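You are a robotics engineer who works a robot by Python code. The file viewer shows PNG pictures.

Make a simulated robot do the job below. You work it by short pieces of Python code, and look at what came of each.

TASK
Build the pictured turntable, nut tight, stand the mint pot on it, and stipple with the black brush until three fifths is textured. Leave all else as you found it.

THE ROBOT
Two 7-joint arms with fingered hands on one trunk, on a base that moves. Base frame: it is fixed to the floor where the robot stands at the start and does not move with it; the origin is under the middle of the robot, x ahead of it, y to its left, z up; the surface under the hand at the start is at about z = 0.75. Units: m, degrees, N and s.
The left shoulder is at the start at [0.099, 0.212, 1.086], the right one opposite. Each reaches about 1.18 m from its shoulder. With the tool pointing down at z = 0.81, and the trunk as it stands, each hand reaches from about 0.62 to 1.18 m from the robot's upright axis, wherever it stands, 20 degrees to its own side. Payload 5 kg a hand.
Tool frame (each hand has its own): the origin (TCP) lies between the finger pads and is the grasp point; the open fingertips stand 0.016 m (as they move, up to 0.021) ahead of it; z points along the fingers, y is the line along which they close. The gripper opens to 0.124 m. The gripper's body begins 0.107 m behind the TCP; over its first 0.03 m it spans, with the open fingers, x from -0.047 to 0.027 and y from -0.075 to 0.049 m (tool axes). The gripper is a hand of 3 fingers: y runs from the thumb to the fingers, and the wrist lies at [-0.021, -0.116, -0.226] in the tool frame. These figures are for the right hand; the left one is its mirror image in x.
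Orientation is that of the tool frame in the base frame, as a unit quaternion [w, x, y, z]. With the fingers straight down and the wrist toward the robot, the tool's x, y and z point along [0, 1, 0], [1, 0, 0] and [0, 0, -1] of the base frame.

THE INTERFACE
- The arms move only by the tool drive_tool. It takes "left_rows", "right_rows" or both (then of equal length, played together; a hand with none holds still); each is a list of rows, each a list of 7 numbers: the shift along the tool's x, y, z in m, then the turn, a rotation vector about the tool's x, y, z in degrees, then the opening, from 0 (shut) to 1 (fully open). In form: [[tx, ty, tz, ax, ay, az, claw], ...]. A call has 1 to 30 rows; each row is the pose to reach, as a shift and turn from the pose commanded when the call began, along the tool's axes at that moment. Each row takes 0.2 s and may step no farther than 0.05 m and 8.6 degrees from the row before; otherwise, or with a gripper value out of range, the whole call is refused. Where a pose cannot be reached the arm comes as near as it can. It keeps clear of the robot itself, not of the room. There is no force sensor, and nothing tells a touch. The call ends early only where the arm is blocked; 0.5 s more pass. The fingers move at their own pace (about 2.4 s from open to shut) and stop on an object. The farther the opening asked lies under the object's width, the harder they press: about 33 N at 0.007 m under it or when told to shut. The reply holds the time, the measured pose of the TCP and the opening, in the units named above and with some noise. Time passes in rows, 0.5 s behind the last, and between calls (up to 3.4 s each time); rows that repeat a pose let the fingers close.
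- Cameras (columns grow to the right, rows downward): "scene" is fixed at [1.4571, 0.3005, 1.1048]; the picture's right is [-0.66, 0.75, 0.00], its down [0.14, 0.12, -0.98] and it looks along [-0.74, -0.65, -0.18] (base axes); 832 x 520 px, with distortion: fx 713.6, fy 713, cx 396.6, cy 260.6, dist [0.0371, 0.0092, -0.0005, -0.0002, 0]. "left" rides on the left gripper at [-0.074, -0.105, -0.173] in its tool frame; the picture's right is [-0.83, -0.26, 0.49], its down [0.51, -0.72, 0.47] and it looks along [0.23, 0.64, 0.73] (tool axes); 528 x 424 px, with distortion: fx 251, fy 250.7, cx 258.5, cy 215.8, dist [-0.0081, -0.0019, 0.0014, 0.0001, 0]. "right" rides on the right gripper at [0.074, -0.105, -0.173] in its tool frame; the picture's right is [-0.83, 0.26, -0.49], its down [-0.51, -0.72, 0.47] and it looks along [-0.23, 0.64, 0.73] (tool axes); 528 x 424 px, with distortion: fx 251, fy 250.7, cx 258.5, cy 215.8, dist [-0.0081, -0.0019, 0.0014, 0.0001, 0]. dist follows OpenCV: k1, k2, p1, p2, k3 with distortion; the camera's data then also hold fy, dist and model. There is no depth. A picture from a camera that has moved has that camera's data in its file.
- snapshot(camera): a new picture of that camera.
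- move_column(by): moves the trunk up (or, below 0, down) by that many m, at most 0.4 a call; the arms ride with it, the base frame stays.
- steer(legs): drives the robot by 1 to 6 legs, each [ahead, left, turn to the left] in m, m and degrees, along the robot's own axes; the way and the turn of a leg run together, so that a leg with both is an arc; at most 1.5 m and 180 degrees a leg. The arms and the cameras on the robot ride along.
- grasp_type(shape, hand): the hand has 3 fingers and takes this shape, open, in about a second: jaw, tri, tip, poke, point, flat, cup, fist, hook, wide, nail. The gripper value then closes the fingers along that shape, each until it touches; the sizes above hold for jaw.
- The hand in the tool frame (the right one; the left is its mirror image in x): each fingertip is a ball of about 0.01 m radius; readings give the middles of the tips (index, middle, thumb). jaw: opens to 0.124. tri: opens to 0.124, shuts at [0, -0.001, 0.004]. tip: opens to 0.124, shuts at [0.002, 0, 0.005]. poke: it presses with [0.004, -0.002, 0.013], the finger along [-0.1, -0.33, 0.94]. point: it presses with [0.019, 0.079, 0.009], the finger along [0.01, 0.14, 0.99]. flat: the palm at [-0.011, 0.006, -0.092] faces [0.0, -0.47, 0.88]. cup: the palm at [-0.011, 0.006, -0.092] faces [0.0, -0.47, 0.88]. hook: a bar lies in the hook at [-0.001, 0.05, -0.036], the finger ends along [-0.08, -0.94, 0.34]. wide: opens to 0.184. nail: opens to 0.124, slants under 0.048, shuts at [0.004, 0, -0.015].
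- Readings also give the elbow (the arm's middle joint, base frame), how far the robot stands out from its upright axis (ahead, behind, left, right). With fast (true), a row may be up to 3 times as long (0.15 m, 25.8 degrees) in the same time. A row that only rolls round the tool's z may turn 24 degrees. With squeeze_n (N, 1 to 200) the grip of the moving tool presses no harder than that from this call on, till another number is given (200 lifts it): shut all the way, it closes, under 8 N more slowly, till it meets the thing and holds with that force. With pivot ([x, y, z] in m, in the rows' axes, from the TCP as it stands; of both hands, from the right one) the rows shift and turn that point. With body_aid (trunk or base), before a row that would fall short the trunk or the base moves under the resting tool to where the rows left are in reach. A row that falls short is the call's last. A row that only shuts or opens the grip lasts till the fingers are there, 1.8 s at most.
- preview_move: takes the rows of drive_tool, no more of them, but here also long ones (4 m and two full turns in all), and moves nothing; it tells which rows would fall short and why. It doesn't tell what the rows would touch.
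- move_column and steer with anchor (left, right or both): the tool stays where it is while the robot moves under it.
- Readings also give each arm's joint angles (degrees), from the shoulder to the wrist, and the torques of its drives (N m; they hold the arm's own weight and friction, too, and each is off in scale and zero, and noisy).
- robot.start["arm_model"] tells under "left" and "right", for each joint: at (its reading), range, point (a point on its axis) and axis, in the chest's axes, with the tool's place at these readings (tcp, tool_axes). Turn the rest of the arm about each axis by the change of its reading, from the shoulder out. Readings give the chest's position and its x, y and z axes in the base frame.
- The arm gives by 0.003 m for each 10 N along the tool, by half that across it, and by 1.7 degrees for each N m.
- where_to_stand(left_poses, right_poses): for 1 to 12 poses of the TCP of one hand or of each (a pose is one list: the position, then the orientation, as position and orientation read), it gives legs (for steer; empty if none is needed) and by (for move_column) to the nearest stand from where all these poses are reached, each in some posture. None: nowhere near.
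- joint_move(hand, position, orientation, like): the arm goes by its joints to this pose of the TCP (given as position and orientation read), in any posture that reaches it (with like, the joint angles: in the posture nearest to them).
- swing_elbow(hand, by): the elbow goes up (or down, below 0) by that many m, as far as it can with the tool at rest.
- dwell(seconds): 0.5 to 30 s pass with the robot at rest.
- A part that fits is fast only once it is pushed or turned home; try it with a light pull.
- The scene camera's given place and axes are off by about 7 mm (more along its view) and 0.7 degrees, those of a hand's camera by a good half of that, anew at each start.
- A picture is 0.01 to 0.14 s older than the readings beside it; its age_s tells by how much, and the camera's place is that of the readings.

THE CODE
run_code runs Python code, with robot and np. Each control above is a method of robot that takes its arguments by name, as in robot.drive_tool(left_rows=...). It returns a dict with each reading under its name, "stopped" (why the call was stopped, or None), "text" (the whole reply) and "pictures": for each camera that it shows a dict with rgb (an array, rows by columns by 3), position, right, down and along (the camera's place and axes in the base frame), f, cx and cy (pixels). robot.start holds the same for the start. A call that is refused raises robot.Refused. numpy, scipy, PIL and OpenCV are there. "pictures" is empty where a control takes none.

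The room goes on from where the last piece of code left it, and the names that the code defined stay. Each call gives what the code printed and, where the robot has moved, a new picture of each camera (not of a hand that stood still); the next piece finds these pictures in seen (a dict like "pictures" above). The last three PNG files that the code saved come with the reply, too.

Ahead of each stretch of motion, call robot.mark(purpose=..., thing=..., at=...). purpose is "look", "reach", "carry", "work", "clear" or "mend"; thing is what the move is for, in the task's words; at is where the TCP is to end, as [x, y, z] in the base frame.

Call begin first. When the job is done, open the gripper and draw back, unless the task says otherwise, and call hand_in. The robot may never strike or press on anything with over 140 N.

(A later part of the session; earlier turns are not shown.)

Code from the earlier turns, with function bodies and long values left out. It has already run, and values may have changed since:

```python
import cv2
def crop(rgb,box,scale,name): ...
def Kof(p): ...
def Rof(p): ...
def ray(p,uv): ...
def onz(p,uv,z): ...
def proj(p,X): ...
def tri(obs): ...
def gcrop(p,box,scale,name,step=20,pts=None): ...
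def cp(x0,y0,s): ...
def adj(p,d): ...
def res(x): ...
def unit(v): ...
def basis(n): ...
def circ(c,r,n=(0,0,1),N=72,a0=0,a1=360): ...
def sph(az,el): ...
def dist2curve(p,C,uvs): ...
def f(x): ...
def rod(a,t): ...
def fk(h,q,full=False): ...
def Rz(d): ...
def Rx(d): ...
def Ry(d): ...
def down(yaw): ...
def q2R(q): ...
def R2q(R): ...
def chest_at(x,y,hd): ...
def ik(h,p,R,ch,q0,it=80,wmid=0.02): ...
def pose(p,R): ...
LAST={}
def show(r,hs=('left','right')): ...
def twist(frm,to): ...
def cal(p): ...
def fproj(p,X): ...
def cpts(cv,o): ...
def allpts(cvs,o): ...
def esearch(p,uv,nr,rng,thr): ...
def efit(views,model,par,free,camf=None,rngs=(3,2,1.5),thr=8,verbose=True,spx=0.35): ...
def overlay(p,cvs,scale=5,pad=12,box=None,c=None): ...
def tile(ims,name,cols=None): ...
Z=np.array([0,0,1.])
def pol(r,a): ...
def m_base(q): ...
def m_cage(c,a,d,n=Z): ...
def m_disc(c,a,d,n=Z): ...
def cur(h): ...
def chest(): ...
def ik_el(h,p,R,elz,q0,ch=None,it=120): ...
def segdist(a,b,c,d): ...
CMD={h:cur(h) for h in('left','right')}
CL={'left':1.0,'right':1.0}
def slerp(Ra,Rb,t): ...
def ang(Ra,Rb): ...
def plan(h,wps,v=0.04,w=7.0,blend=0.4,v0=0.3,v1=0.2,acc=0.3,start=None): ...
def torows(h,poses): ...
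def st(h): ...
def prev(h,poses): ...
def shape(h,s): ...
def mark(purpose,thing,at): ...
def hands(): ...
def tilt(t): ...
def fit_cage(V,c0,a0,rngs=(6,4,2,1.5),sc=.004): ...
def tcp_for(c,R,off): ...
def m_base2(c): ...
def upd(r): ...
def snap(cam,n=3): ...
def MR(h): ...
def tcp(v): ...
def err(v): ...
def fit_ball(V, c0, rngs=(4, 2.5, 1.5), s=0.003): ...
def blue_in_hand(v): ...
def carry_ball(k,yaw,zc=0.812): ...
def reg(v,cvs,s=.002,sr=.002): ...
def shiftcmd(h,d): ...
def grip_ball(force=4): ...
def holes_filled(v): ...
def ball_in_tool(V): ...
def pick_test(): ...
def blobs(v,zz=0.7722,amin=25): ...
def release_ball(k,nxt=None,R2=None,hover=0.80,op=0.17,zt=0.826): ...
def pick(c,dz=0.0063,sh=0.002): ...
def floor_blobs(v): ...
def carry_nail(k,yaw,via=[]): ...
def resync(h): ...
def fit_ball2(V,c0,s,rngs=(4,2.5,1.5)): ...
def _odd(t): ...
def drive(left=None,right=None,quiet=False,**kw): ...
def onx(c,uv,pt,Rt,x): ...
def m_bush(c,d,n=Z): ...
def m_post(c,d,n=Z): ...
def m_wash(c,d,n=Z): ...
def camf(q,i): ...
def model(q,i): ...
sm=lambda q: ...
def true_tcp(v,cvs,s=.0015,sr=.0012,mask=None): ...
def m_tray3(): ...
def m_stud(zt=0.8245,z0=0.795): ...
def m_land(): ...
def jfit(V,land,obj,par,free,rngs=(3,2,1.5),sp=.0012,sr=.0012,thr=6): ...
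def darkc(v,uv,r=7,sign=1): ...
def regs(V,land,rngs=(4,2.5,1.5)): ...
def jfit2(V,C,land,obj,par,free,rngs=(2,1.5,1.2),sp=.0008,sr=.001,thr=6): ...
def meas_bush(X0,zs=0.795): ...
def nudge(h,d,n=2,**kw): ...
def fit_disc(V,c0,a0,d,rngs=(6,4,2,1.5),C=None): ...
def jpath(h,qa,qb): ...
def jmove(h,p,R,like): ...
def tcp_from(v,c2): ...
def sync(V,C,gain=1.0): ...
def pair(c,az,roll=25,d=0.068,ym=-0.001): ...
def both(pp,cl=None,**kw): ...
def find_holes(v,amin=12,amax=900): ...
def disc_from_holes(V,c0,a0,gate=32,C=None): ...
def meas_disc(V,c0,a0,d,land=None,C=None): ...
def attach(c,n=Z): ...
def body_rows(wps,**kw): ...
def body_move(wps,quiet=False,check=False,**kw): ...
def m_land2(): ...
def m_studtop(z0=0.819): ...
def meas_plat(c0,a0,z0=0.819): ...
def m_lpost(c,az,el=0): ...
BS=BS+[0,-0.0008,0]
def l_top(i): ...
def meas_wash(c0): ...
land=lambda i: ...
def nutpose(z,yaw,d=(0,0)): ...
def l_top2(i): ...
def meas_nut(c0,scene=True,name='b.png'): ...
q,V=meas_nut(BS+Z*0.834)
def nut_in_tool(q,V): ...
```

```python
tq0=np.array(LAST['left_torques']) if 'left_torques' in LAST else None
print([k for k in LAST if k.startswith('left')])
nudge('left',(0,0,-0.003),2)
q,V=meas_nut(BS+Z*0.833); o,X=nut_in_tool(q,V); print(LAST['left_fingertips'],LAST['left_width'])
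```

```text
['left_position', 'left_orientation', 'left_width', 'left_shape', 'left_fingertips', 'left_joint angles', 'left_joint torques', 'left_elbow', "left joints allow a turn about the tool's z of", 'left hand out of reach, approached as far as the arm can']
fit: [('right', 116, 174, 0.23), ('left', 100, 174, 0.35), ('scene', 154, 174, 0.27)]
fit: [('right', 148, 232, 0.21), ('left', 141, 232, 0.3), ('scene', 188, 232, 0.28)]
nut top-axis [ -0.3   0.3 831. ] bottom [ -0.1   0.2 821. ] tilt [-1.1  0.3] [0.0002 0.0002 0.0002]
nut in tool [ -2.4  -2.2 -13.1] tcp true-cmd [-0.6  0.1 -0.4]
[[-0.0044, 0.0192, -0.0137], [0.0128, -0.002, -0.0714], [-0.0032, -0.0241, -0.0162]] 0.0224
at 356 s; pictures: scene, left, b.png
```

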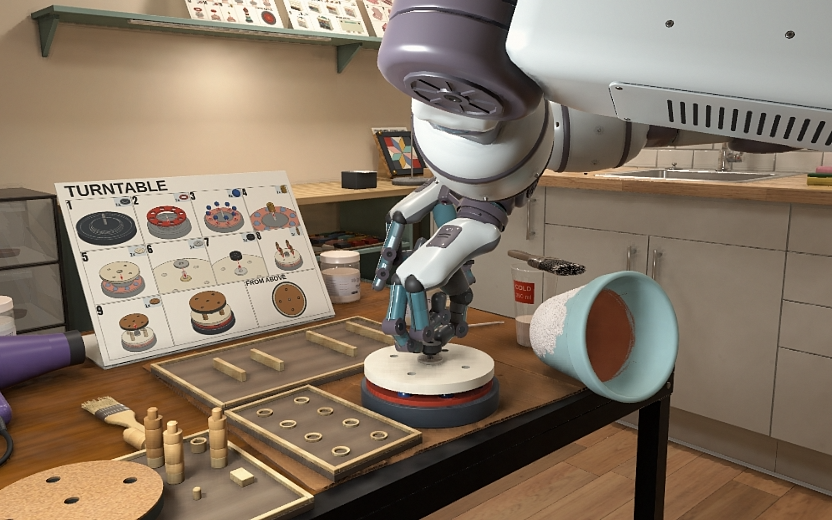

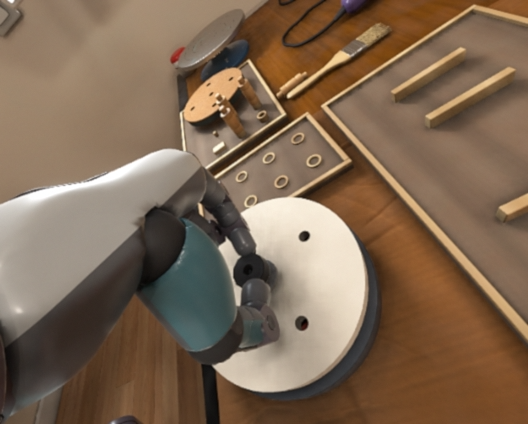

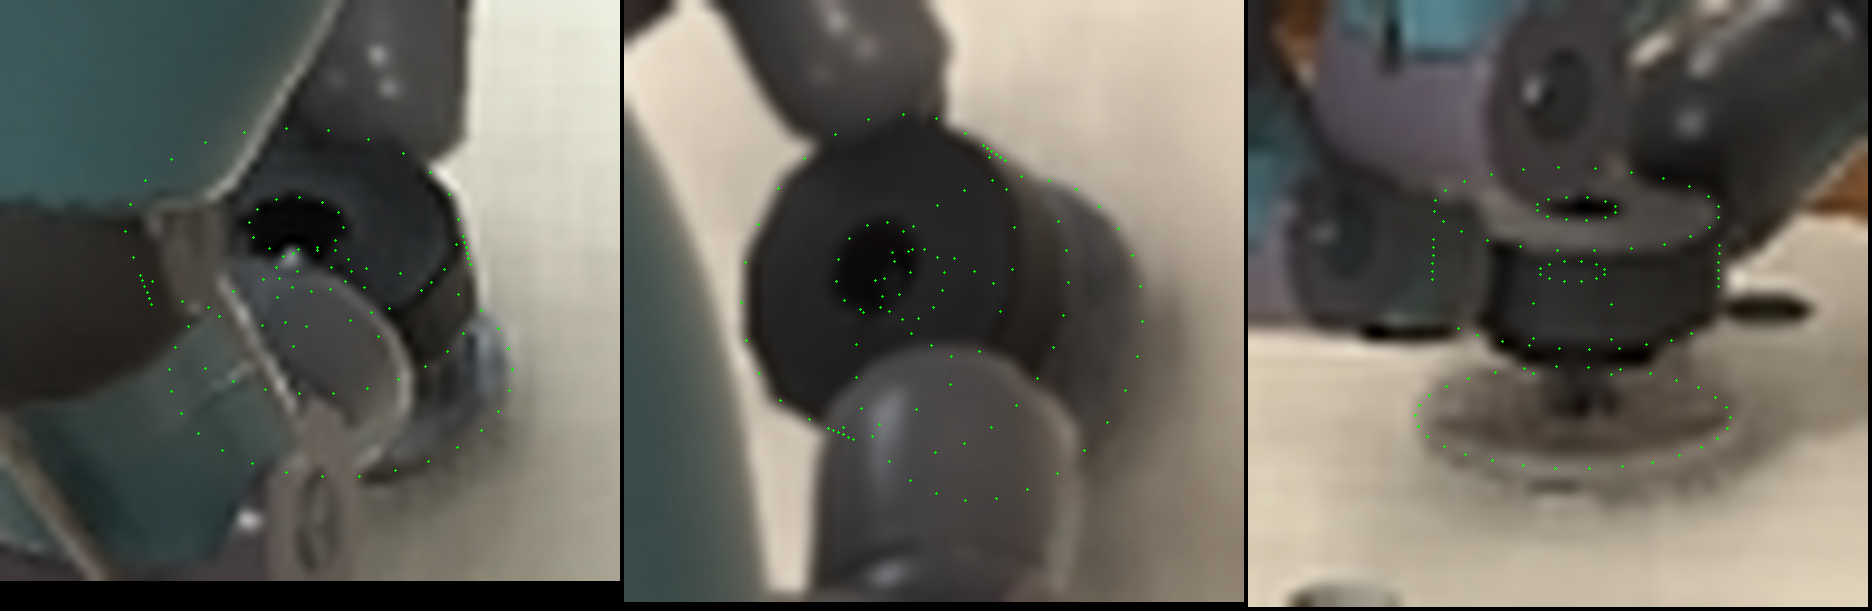

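```python
print(LAST['left_joint torques'])
nudge('left',(0,0,-0.0045),3)
q,V=meas_nut(BS+Z*0.828); o,X=nut_in_tool(q,V); print(LAST['left_fingertips'],LAST['left_width'],LAST['left_joint torques'])
```

```text
[48.51, 0.56, 19.47, -7.62, -0.1, -0.79, 0.02]
fit: [('right', 116, 174, 0.24), ('left', 101, 174, 0.32), ('scene', 146, 174, 0.27)]
fit: [('right', 136, 232, 0.19), ('left', 142, 232, 0.32), ('scene', 177, 232, 0.25)]
nut top-axis [  0.6   0.2 829.4] bottom [  0.6   0.3 819.4] tilt [ 0. -1.] [0.0002 0.0002 0.0002]
nut in tool [ -2.1  -1.5 -13.5] tcp true-cmd [-0.6 -0.2  2.1]
[[-0.0044, 0.0192, -0.0137], [0.0128, -0.002, -0.0714], [-0.003, -0.024, -0.0167]] 0.0225 [46.23, -0.14, 18.29, -5.41, 0.28, -0.61, -0.15]
at 357 s; pictures: scene, b.png
```

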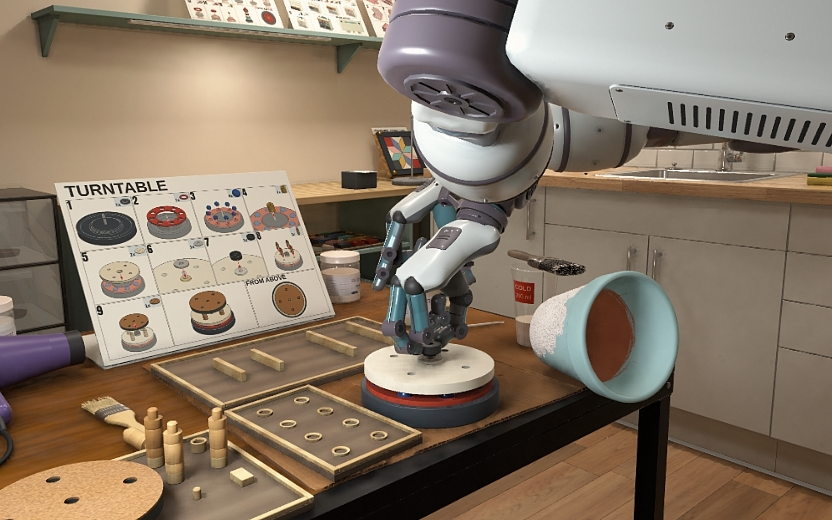

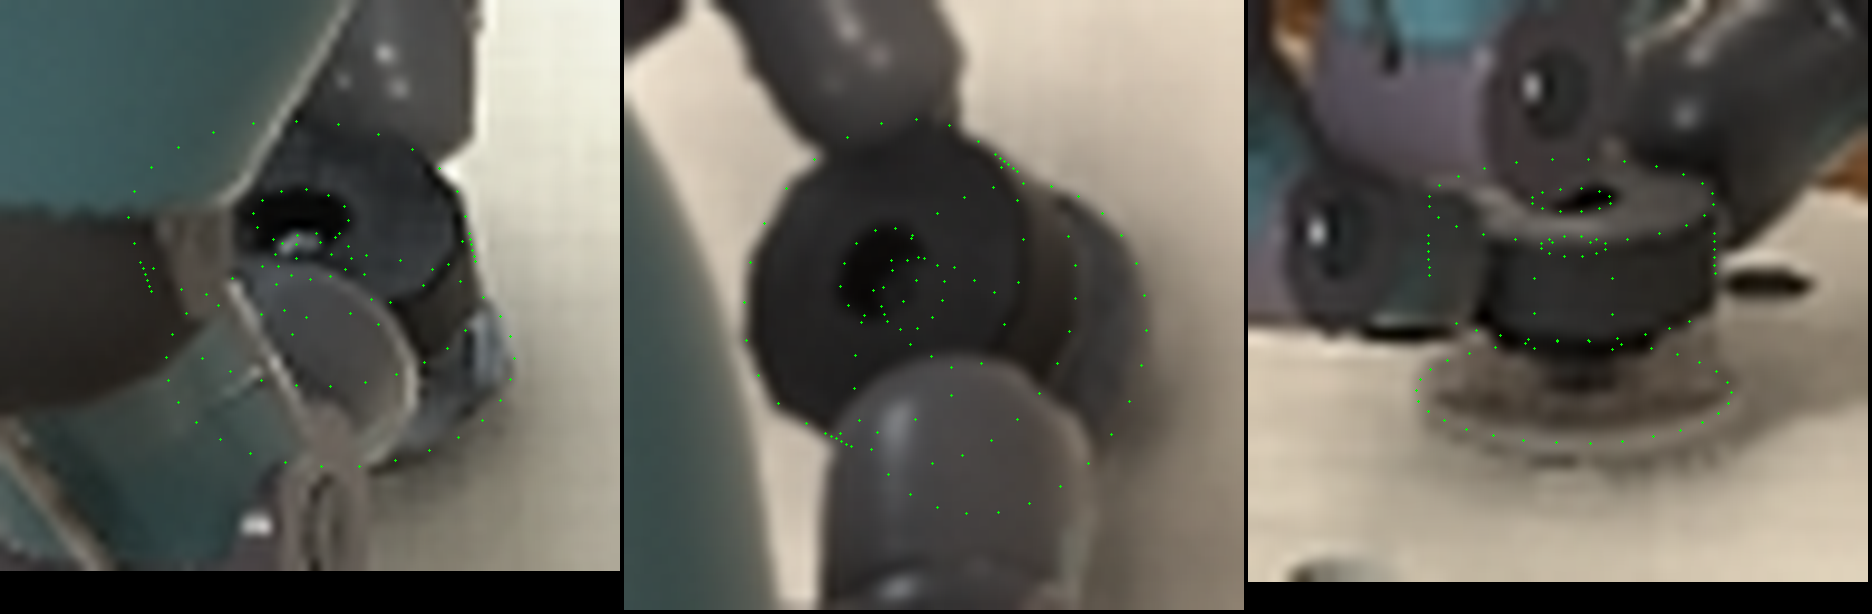

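```python
onut=np.array([-0.0024,-0.0018,-0.0135])
p,R=CMD['left']; AX=p+R@onut; print('cmd axis',AX,AX-BS)
def npose(ax,z,yaw,cl):
    R=down(yaw); return (np.array([ax[0],ax[1],z])-R@onut,R,cl)
def stroke(ax,z0,z1,y0,y1,cl,w=8.0):
    n=int(np.ceil(abs(y1-y0)/w))+2
    sp=np.minimum(1,np.minimum(0.35+0.35*np.arange(n),0.35+0.35*np.arange(n)[::-1])); s=np.cumsum(sp)/sp.sum()
    return [npose(ax,z0+(z1-z0)*t,y0+(y1-y0)*t,cl) for t in s]
P_=stroke(AX,AX[2],AX[2]-0.001,-5,-180,0.0); prev('left',P_)
mark('work','nut',P_[-1][0])
drive(left=P_,squeeze_n=14)
q,V=meas_nut(BS+Z*0.828); o,X=nut_in_tool(q,V); print(LAST['left_fingertips'],LAST['left_width'],LAST['left_joint torques'])
```

```text
cmd axis [ 0.7894 -0.2479  0.8273] [0.0007 0.0002 0.8273]
every row is in reach
left fingertips at the last pose, as now bent (base frame): [[0.766, -0.245, 0.827], [0.788, -0.263, 0.883], [0.81, -0.247, 0.83]]
t=362.7 left at [ 0.7877 -0.2492  0.815 ] err mm [0.1 1.1 2.2] deg [-0.2  0.3 -0.3] w 0.022 q [127.  27. -97.  85. 121. -59. -55.] el [1.19 0.06 1.09]
fit: [('right', 123, 174, 0.21), ('left', 101, 174, 0.42), ('scene', 152, 174, 0.25)]
fit: [('right', 150, 232, 0.2), ('left', 116, 232, 0.22), ('scene', 186, 232, 0.25)]
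nut top-axis [ -0.5   0.4 829. ] bottom [ -0.1   0.  819. ] tilt [-2.4  1.9] [0.0002 0.0002 0.0002]
nut in tool [ -3.2  -2.6 -13.9] tcp true-cmd [-2.1 -0.7  2.4]
[[-0.0044, 0.0192, -0.0137], [0.0128, -0.002, -0.0714], [-0.0042, -0.0241, -0.0154]] 0.022 [48.47, -4.96, 23.66, -4.56, 1.08, 1.52, -0.25]
at 363 s; pictures: scene, left, b.png
```

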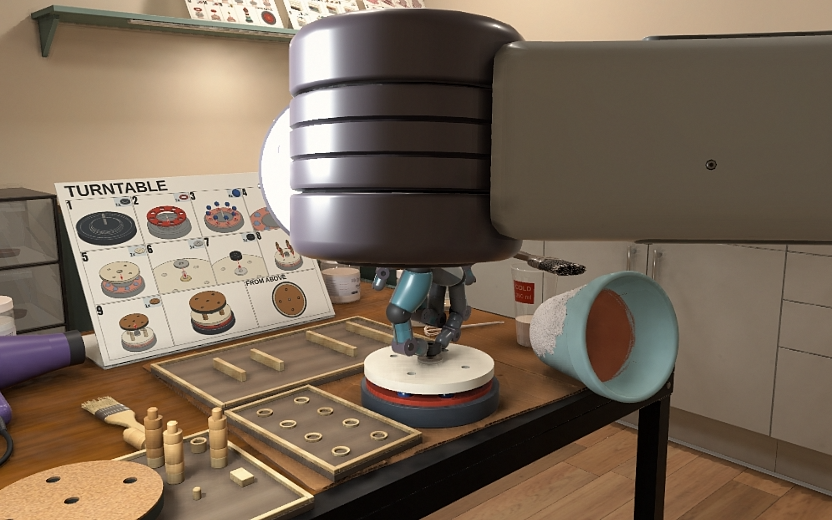

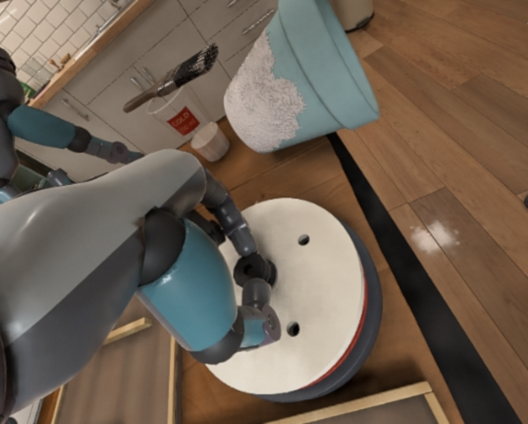

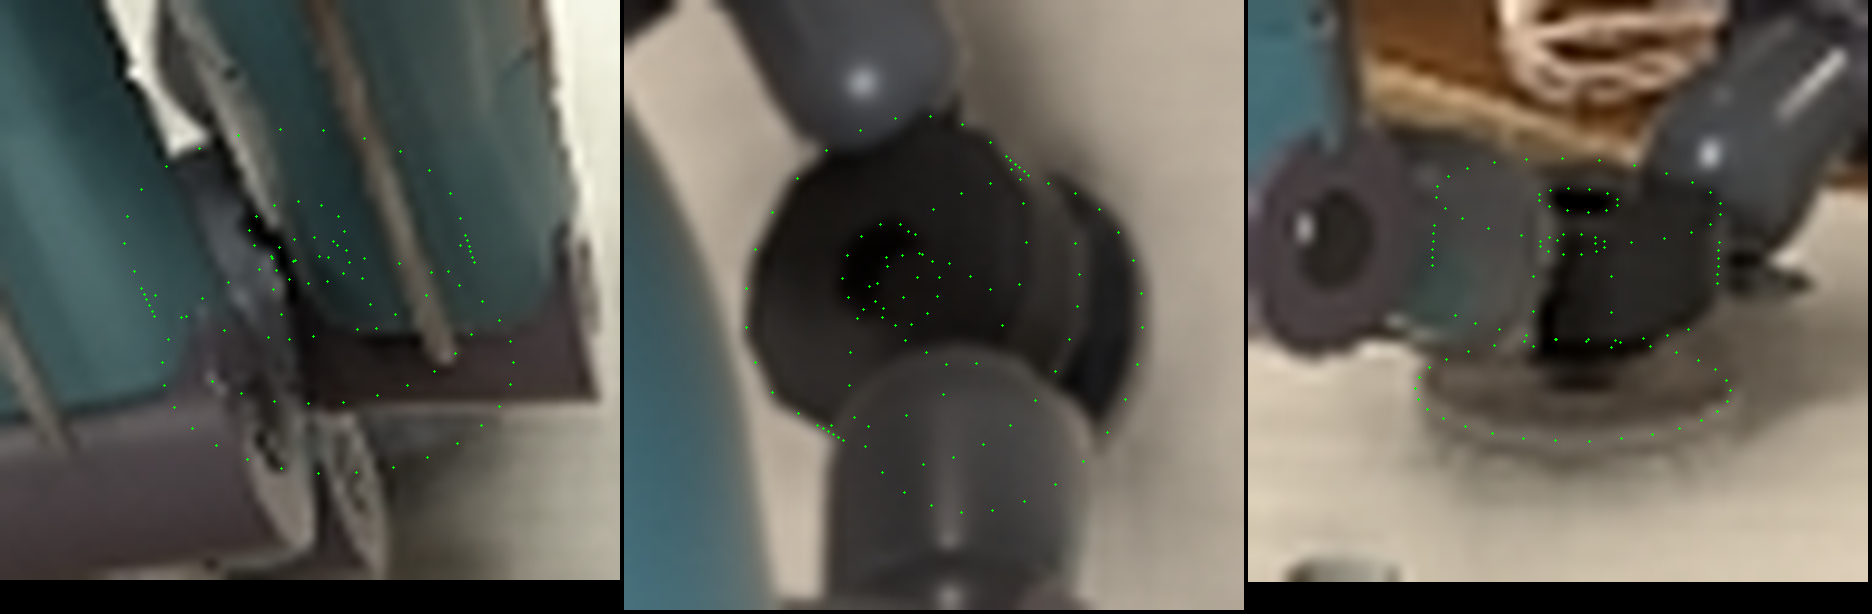

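```python
SN=[V[2]]
def roll_rows(seq):
    """seq: list of (angle about tool z, claw); pivot on the nut's axis"""
    p,R=CMD['left']; ax=p+R@onut
    r=upd(robot.drive_tool(left_rows=[[0,0,0,0,0,float(a),float(c)] for a,c in seq],pivot=[float(onut[0]),float(onut[1]),0.0],squeeze_n=SQ))
    R2=R@Rz(seq[-1][0]); CMD['left']=(ax-R2@onut,R2); CL['left']=seq[-1][1]
    odd=_odd(r['text']); 
    if odd or r['stopped']: print('NOTE',odd,r['stopped'])
    st('left'); return r
def ramp(a0,a1,w):
    n=1
    while True:
        sp=np.minimum(1,np.minimum(0.4+0.4*np.arange(n),0.4+0.4*np.arange(n)[::-1]))
        if sp.sum()*w>=abs(a1-a0): break
        n+=1
    return list(a0+(a1-a0)*np.cumsum(sp)/sp.sum())
print(Rz(10))
SQ=14
# tool z points down: +angle = clockwise seen from above
r=roll_rows([(0,0.32)]+[(a,0.32) for a in ramp(0,-175,18)])
print(LAST['left_fingertips'])
q,V=meas_nut(BS+Z*0.8288); o,X=nut_in_tool(q,V); SN.append(snap('scene',6))
gcrop((255*(SN[-1]['rgb']/255.)**0.6).astype(np.uint8),(405,328,455,368),22,'a.png',step=0)
```

```text
[[ 0.9848 -0.1736  0.    ]
 [ 0.1736  0.9848  0.    ]
 [ 0.      0.      1.    ]]
t=366.9 left at [ 0.7897 -0.2462  0.8136] err mm [-1.7 -0.6  0.8] deg [-0.2 -0.2  0.1] w 0.04 q [ 138.    7. -112.   88.   85. -103.  150.] el [1.04 0.   1.18]
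[[-0.0037, 0.0295, -0.0138], [0.0128, -0.0037, -0.0563], [-0.0032, -0.031, -0.017]]
fit: [('right', 119, 174, 0.25), ('left', 102, 174, 0.33), ('scene', 145, 174, 0.27)]
fit: [('right', 144, 232, 0.25), ('left', 142, 232, 0.25), ('scene', 174, 232, 0.24)]
nut top-axis [  0.1   0.2 829.1] bottom [ -0.1   0.2 819.1] tilt [0.8 0.2] [0.0002 0.0002 0.0002]
nut in tool [ -3.3  -1.9 -15.7] tcp true-cmd [-0.4  0.9  0.6]
at 367 s; pictures: scene, left, b.png, a.png
```

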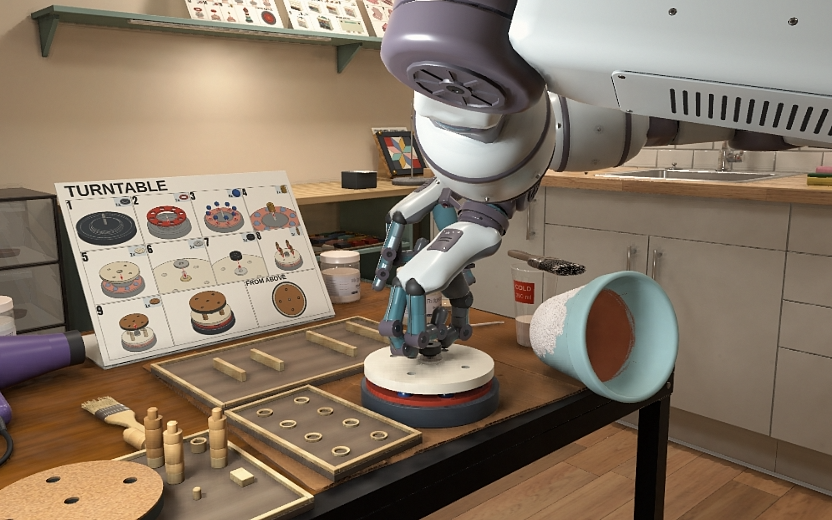

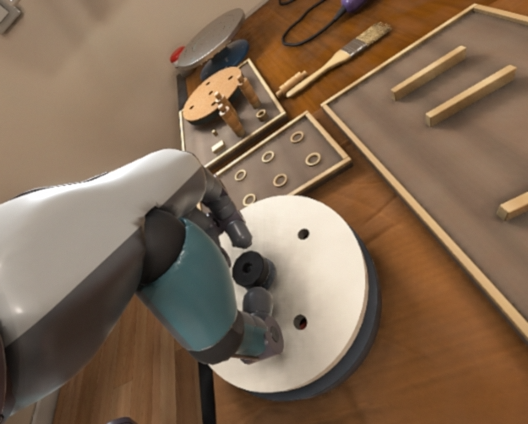

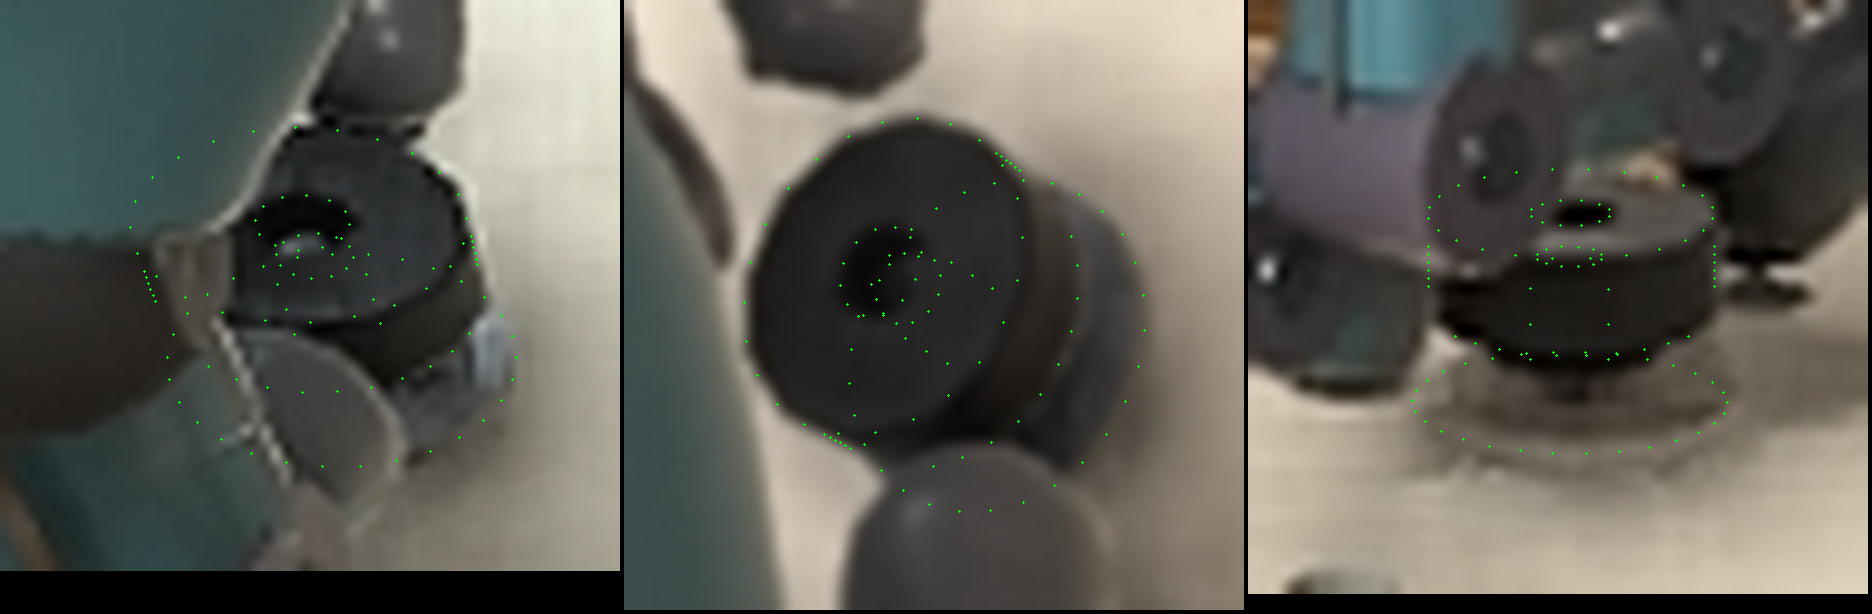

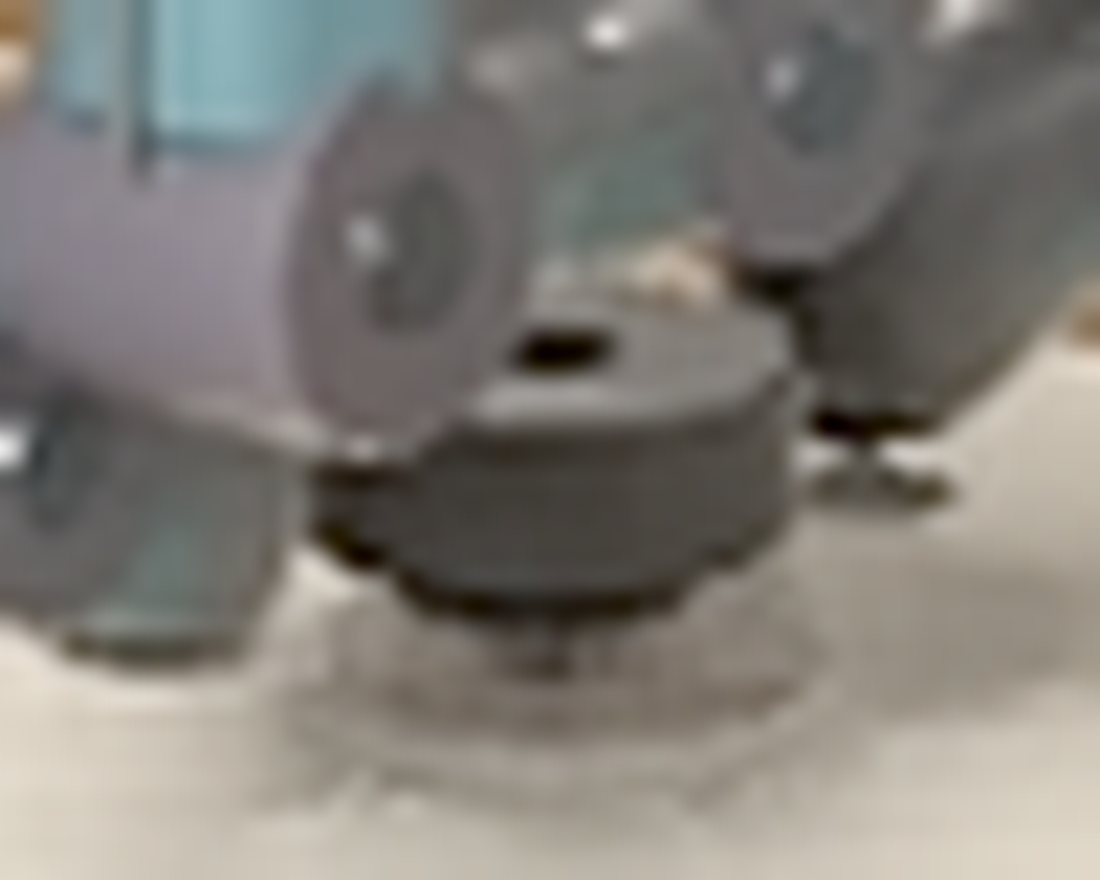

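```python
onut=np.array([-0.0030,-0.0019,-0.0135])
def roll_rows(seq):
    """seq: (dz along the tool, angle about tool z, claw); pivot on the nut's axis"""
    p,R=CMD['left']; ax=p+R@onut
    r=upd(robot.drive_tool(left_rows=[[0,0,float(z),0,0,float(a),float(c)] for z,a,c in seq],pivot=[float(onut[0]),float(onut[1]),0.0],squeeze_n=SQ))
    R2=R@Rz(seq[-1][1]); CMD['left']=(ax+R[:,2]*seq[-1][0]-R2@onut,R2); CL['left']=seq[-1][2]
    odd=_odd(r['text']); 
    if odd or r['stopped']: print('NOTE',odd,r['stopped']); resync('left'); raise RuntimeError('short')
    st('left'); return r
def full_stroke(up,dn,A=175,back=True):
    seq=([(-up,0,0.32)] if up else [])+[(-up,0,0.0)]+([(dn,0,0.0)] if dn+up else [])+[(dn,a,0.0) for a in ramp(0,A,15)]
    if back: seq+=[(dn,A,0.32)]+[(dn,a,0.32) for a in ramp(A,0,20)]
    return roll_rows(seq)
mark('work','nut',CMD['left'][0])
full_stroke(0.002,0.0005)
q,V=meas_nut(BS+Z*0.8285); o,X=nut_in_tool(q,V); SN.append(snap('scene',6))
gcrop((255*(SN[-1]['rgb']/255.)**0.6).astype(np.uint8),(405,328,455,368),22,'a.png',step=0)
```

```text
t=375.2 left at [ 0.7899 -0.245   0.8112] err mm [-1.5  0.6 -1.1] deg [-0.3  0.   0.1] w 0.0403 q [ 133.    9. -106.   88.   80. -107.  150.] el [ 1.05 -0.    1.15]
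fit: [('right', 123, 174, 0.27), ('left', 65, 174, 0.61), ('scene', 142, 174, 0.3)]
fit: [('right', 151, 232, 0.26), ('left', 145, 232, 0.31), ('scene', 163, 232, 0.23)]
nut top-axis [ -0.   -0.  828.5] bottom [ -0.2  -0.1 818.5] tilt [0.8 0.4] [0.0002 0.0002 0.0002]
nut in tool [ -3.8  -2.5 -17.4] tcp true-cmd [ 0.   1.  -1.2]
at 375 s; pictures: scene, b.png, a.png
```

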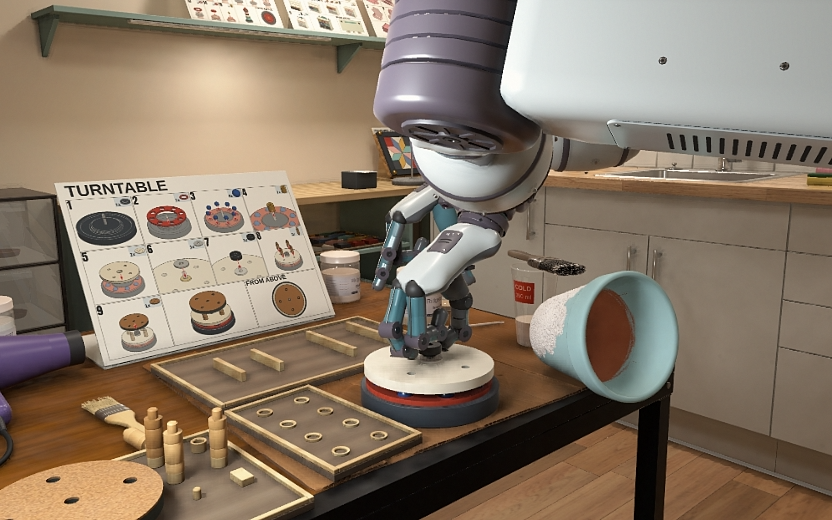

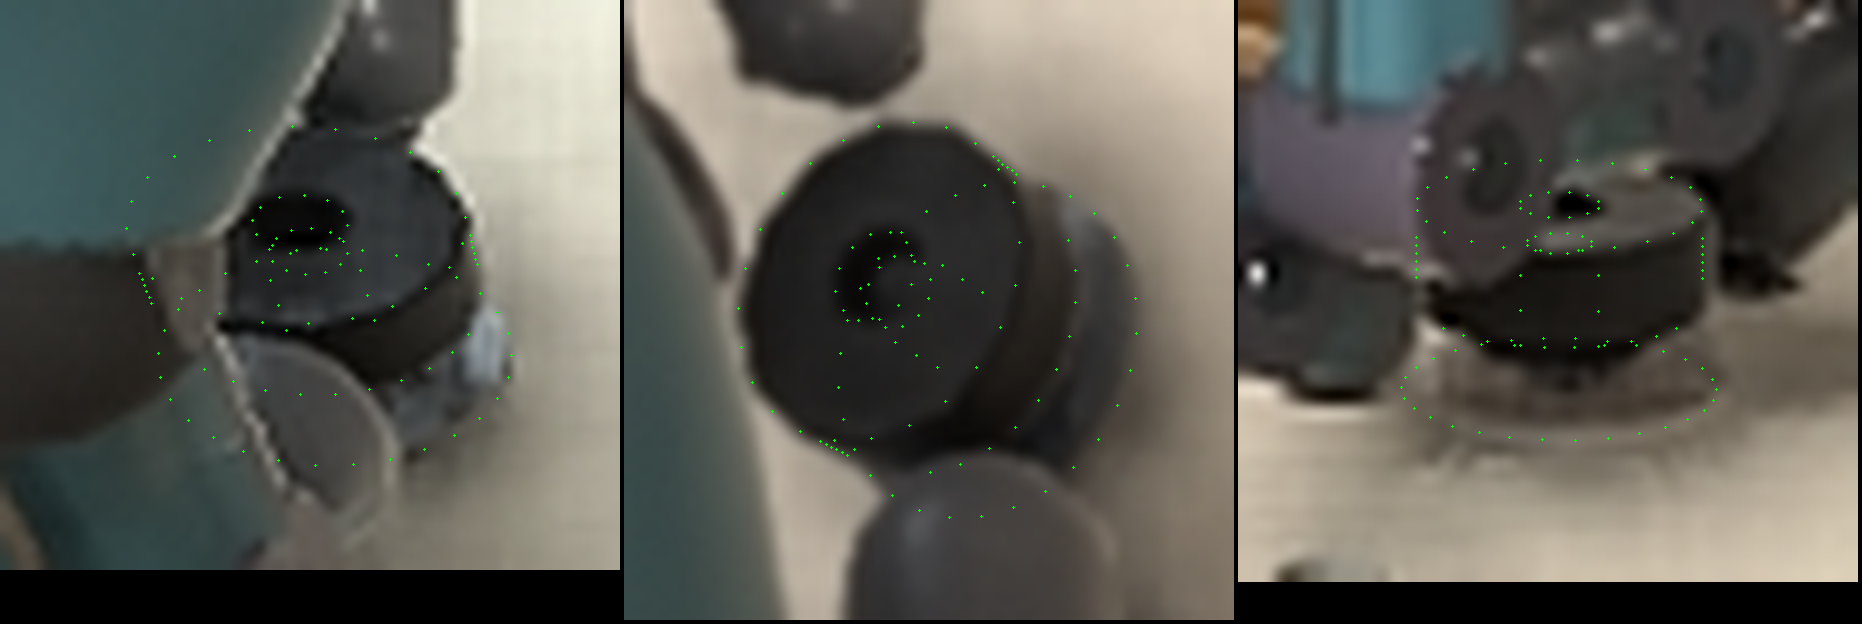

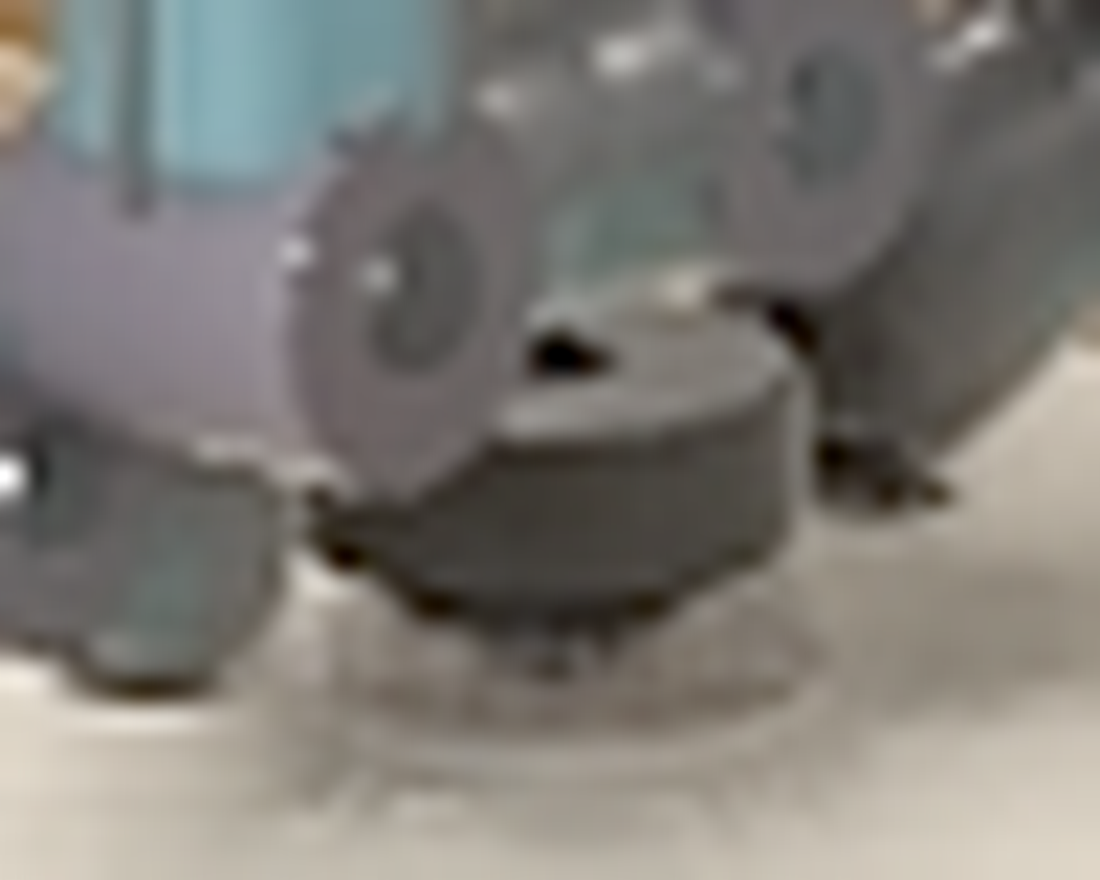

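```python
for A in (200,220,240,260):
    rows=[[0,0,0,0,0,float(a),0.32] for a in np.linspace(0,A,16)[1:]]
    print(A,robot.preview_move(left_rows=rows)['text'][:600])
print(LAST["left joints allow a turn about the tool's z of"])
print([ (j['range']) for j in robot.start['arm_model']['left']['joints']] if 'joints' in robot.start['arm_model']['left'] else robot.start['arm_model']['left'])
```

```text
200 every row is in reach
left fingertips at the last pose, as now bent (base frame): [[0.764, -0.229, 0.827], [0.789, -0.26, 0.869], [0.819, -0.256, 0.828]]
220 every row is in reach
left fingertips at the last pose, as now bent (base frame): [[0.772, -0.222, 0.827], [0.784, -0.258, 0.869], [0.814, -0.266, 0.828]]
240 every row is in reach
left fingertips at the last pose, as now bent (base frame): [[0.781, -0.217, 0.827], [0.78, -0.256, 0.869], [0.806, -0.273, 0.828]]
260 every row is in reach
left fingertips at the last pose, as now bent (base frame): [[0.791, -0.215, 0.827], [0.777, -0.252, 0.869], [0.795, -0.276, 0.828]]
[300.0, -30.0]
{'at': [92.05, 42.17, -35.5, 135.35, 51.17, -115.17, 59.54], 'range': [[-66.0, 170.0], [-23.0, 147.0], [-147.0, 147.0], [2.0, 144.0], [-164.0, 164.0], [-115.0, 115.0], [-172.0, 172.0]], 'point': [[0.02, 0.1279, 0.0], [0.02, 0.2117, 0.0], [0.1263, 0.3081, 0.0038], [0.3873, 0.5174, 0.0424], [0.3765, 0.4131, 0.1437], [0.2944, 0.1789, 0.3127], [0.347, 0.1789, 0.2968]], 'axis': [[0.0, -1.0, 0.0], [-0.0358, 0.0, 0.9994], [-0.7407, -0.6713, -0.0265], [0.5669, -0.6034, -0.5608], [0.2737, 0.78, -0.5627], [-0.2498, -0.5073, -0.8248], [-0.957, -0.0002, 0.29]], 'slides': [False, False, False, False, False, False, False], 'tcp': [0.5209, 0.1576, 0.1989], 'tool_axes': [[-0.0003, 1.0, -0.0003], [0.8076, 0.0004, 0.5898], [0.5898, -0.0001, -0.8076]], 'ax':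 array([[ 0.    , -1.    ,  0.    ],
       [-0.0358,  0.    ,  0.9994],
       [-0.7407, -0.6713, -0.0265],
       [ 0.5669, -0.6034, -0.5608],
       [ 0.2737,  0.78  , -0.5627],
       [-0.2498, -0.5073, -0.8248],
       [-0.957 , -0.0002,  0.29  ]]), 'pt': array([[0.02  , 0.1279, 0.    ],
       [0.02  , 0.2117, 0.    ],
       [0.1263, 0.3081, 0.0038],
       [0.3873, 0.5174, 0.0424],
       [0.3765, 0.4131, 0.1437],
       [0.2944, 0.1789, 0.3127],
       [0.347 , 0.1789, 0.2968]]), 'rg': array([[ -66.,  170.],
       [ -23.,  147.],
       [-147.,  147.],
       [   2.,  144.],
       [-164.,  164.],
       [-115.,  115.],
       [-172.,  172.]])}
at 375 s; pictures: scene
```

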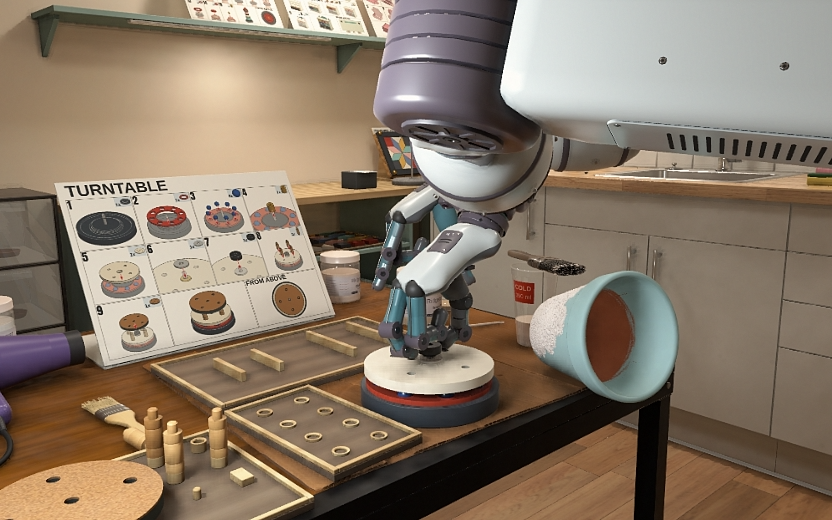

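```python
def big_stroke(A=255,dz=0.0009):
    seq=[(0,0,0.0)]+[(0,a,0.0) for a in ramp(0,A,19)]+[(dz,A,0.32)]+[(dz,a,0.32) for a in ramp(A,0,23)]
    assert len(seq)<=30,len(seq)
    return roll_rows(seq)
zt=0.8285
for k in range(2):
    big_stroke(dz=0.0005)
    q,V=meas_nut(BS+Z*(zt-0.0009)); zt=q['c'][2]; o,X=nut_in_tool(q,V); SN.append(snap('scene',6))
tile([cv2.resize((255*(s['rgb'][325:425,355:505]/255.)**0.7).astype(np.uint8),None,fx=6,fy=6,interpolation=cv2.INTER_LANCZOS4) for s in SN[1:]],'a.png',2)
```

```text
Traceback (most recent call last):
  File "code116", line 7, in <module>
    big_stroke(dz=0.0005)
    ~~~~~~~~~~^^^^^^^^^^^
  File "code116", line 3, in big_stroke
    assert len(seq)<=30,len(seq)
           ^^^^^^^^^^^^
AssertionError: 31
at 375 s; pictures: none, as the robot has not moved
```

```python
def big_stroke(A=255,dz=0.0009):
    seq=[(0,0,0.0)]+[(0,a,0.0) for a in ramp(0,A,19.5)]+[(dz,A,0.32)]+[(dz,a,0.32) for a in ramp(A,0,23.8)]
    assert len(seq)<=30,len(seq)
    return roll_rows(seq)
print(len(ramp(0,255,19.5)),len(ramp(255,0,23.8)))
zt=0.8285
for k in range(2):
    big_stroke(dz=0.0005)
    q,V=meas_nut(BS+Z*(zt-0.0009)); zt=q['c'][2]; o,X=nut_in_tool(q,V); SN.append(snap('scene',6))
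tile([cv2.resize((255*(s['rgb'][325:425,355:505]/255.)**0.7).astype(np.uint8),None,fx=6,fy=6,interpolation=cv2.INTER_LANCZOS4) for s in SN[1:]],'a.png',2)
```

```text
15 13
t=384.4 left at [ 0.7899 -0.2446  0.8115] err mm [-1.5  1.  -0.3] deg [0.  0.2 0.1] w 0.0398 q [ 138.    7. -112.   88.   85. -102.  150.] el [1.04 0.   1.18]
fit: [('right', 119, 174, 0.25), ('left', 102, 174, 0.32), ('scene', 142, 174, 0.27)]
fit: [('right', 150, 232, 0.23), ('left', 144, 232, 0.23), ('scene', 167, 232, 0.22)]
nut top-axis [  0.    0.3 827.7] bottom [ -0.    0.1 817.7] tilt [0.3 0.8] [0.0002 0.0002 0.0002]
nut in tool [ -4.   -2.5 -15.8] tcp true-cmd [0.1 1.7 0. ]
t=393.9 left at [ 0.7893 -0.2457  0.8104] err mm [-2.1 -0.1 -0.9] deg [ 0.2  0.2 -0. ] w 0.0398 q [ 138.    7. -112.   88.   85. -103.  150.] el [ 1.04 -0.    1.17]
fit: [('right', 122, 174, 0.21), ('left', 102, 174, 0.38), ('scene', 142, 174, 0.3)]
fit: [('right', 147, 232, 0.19), ('left', 146, 232, 0.3), ('scene', 163, 232, 0.25)]
nut top-axis [  0.2   0.  826.7] bottom [  0.2   0.  816.7] tilt [0.4 0.2] [0.0002 0.0002 0.0002]
nut in tool [ -2.6  -2.2 -14.9] tcp true-cmd [-0.2  0.1  0.5]
at 394 s; pictures: scene, b.png, a.png
```

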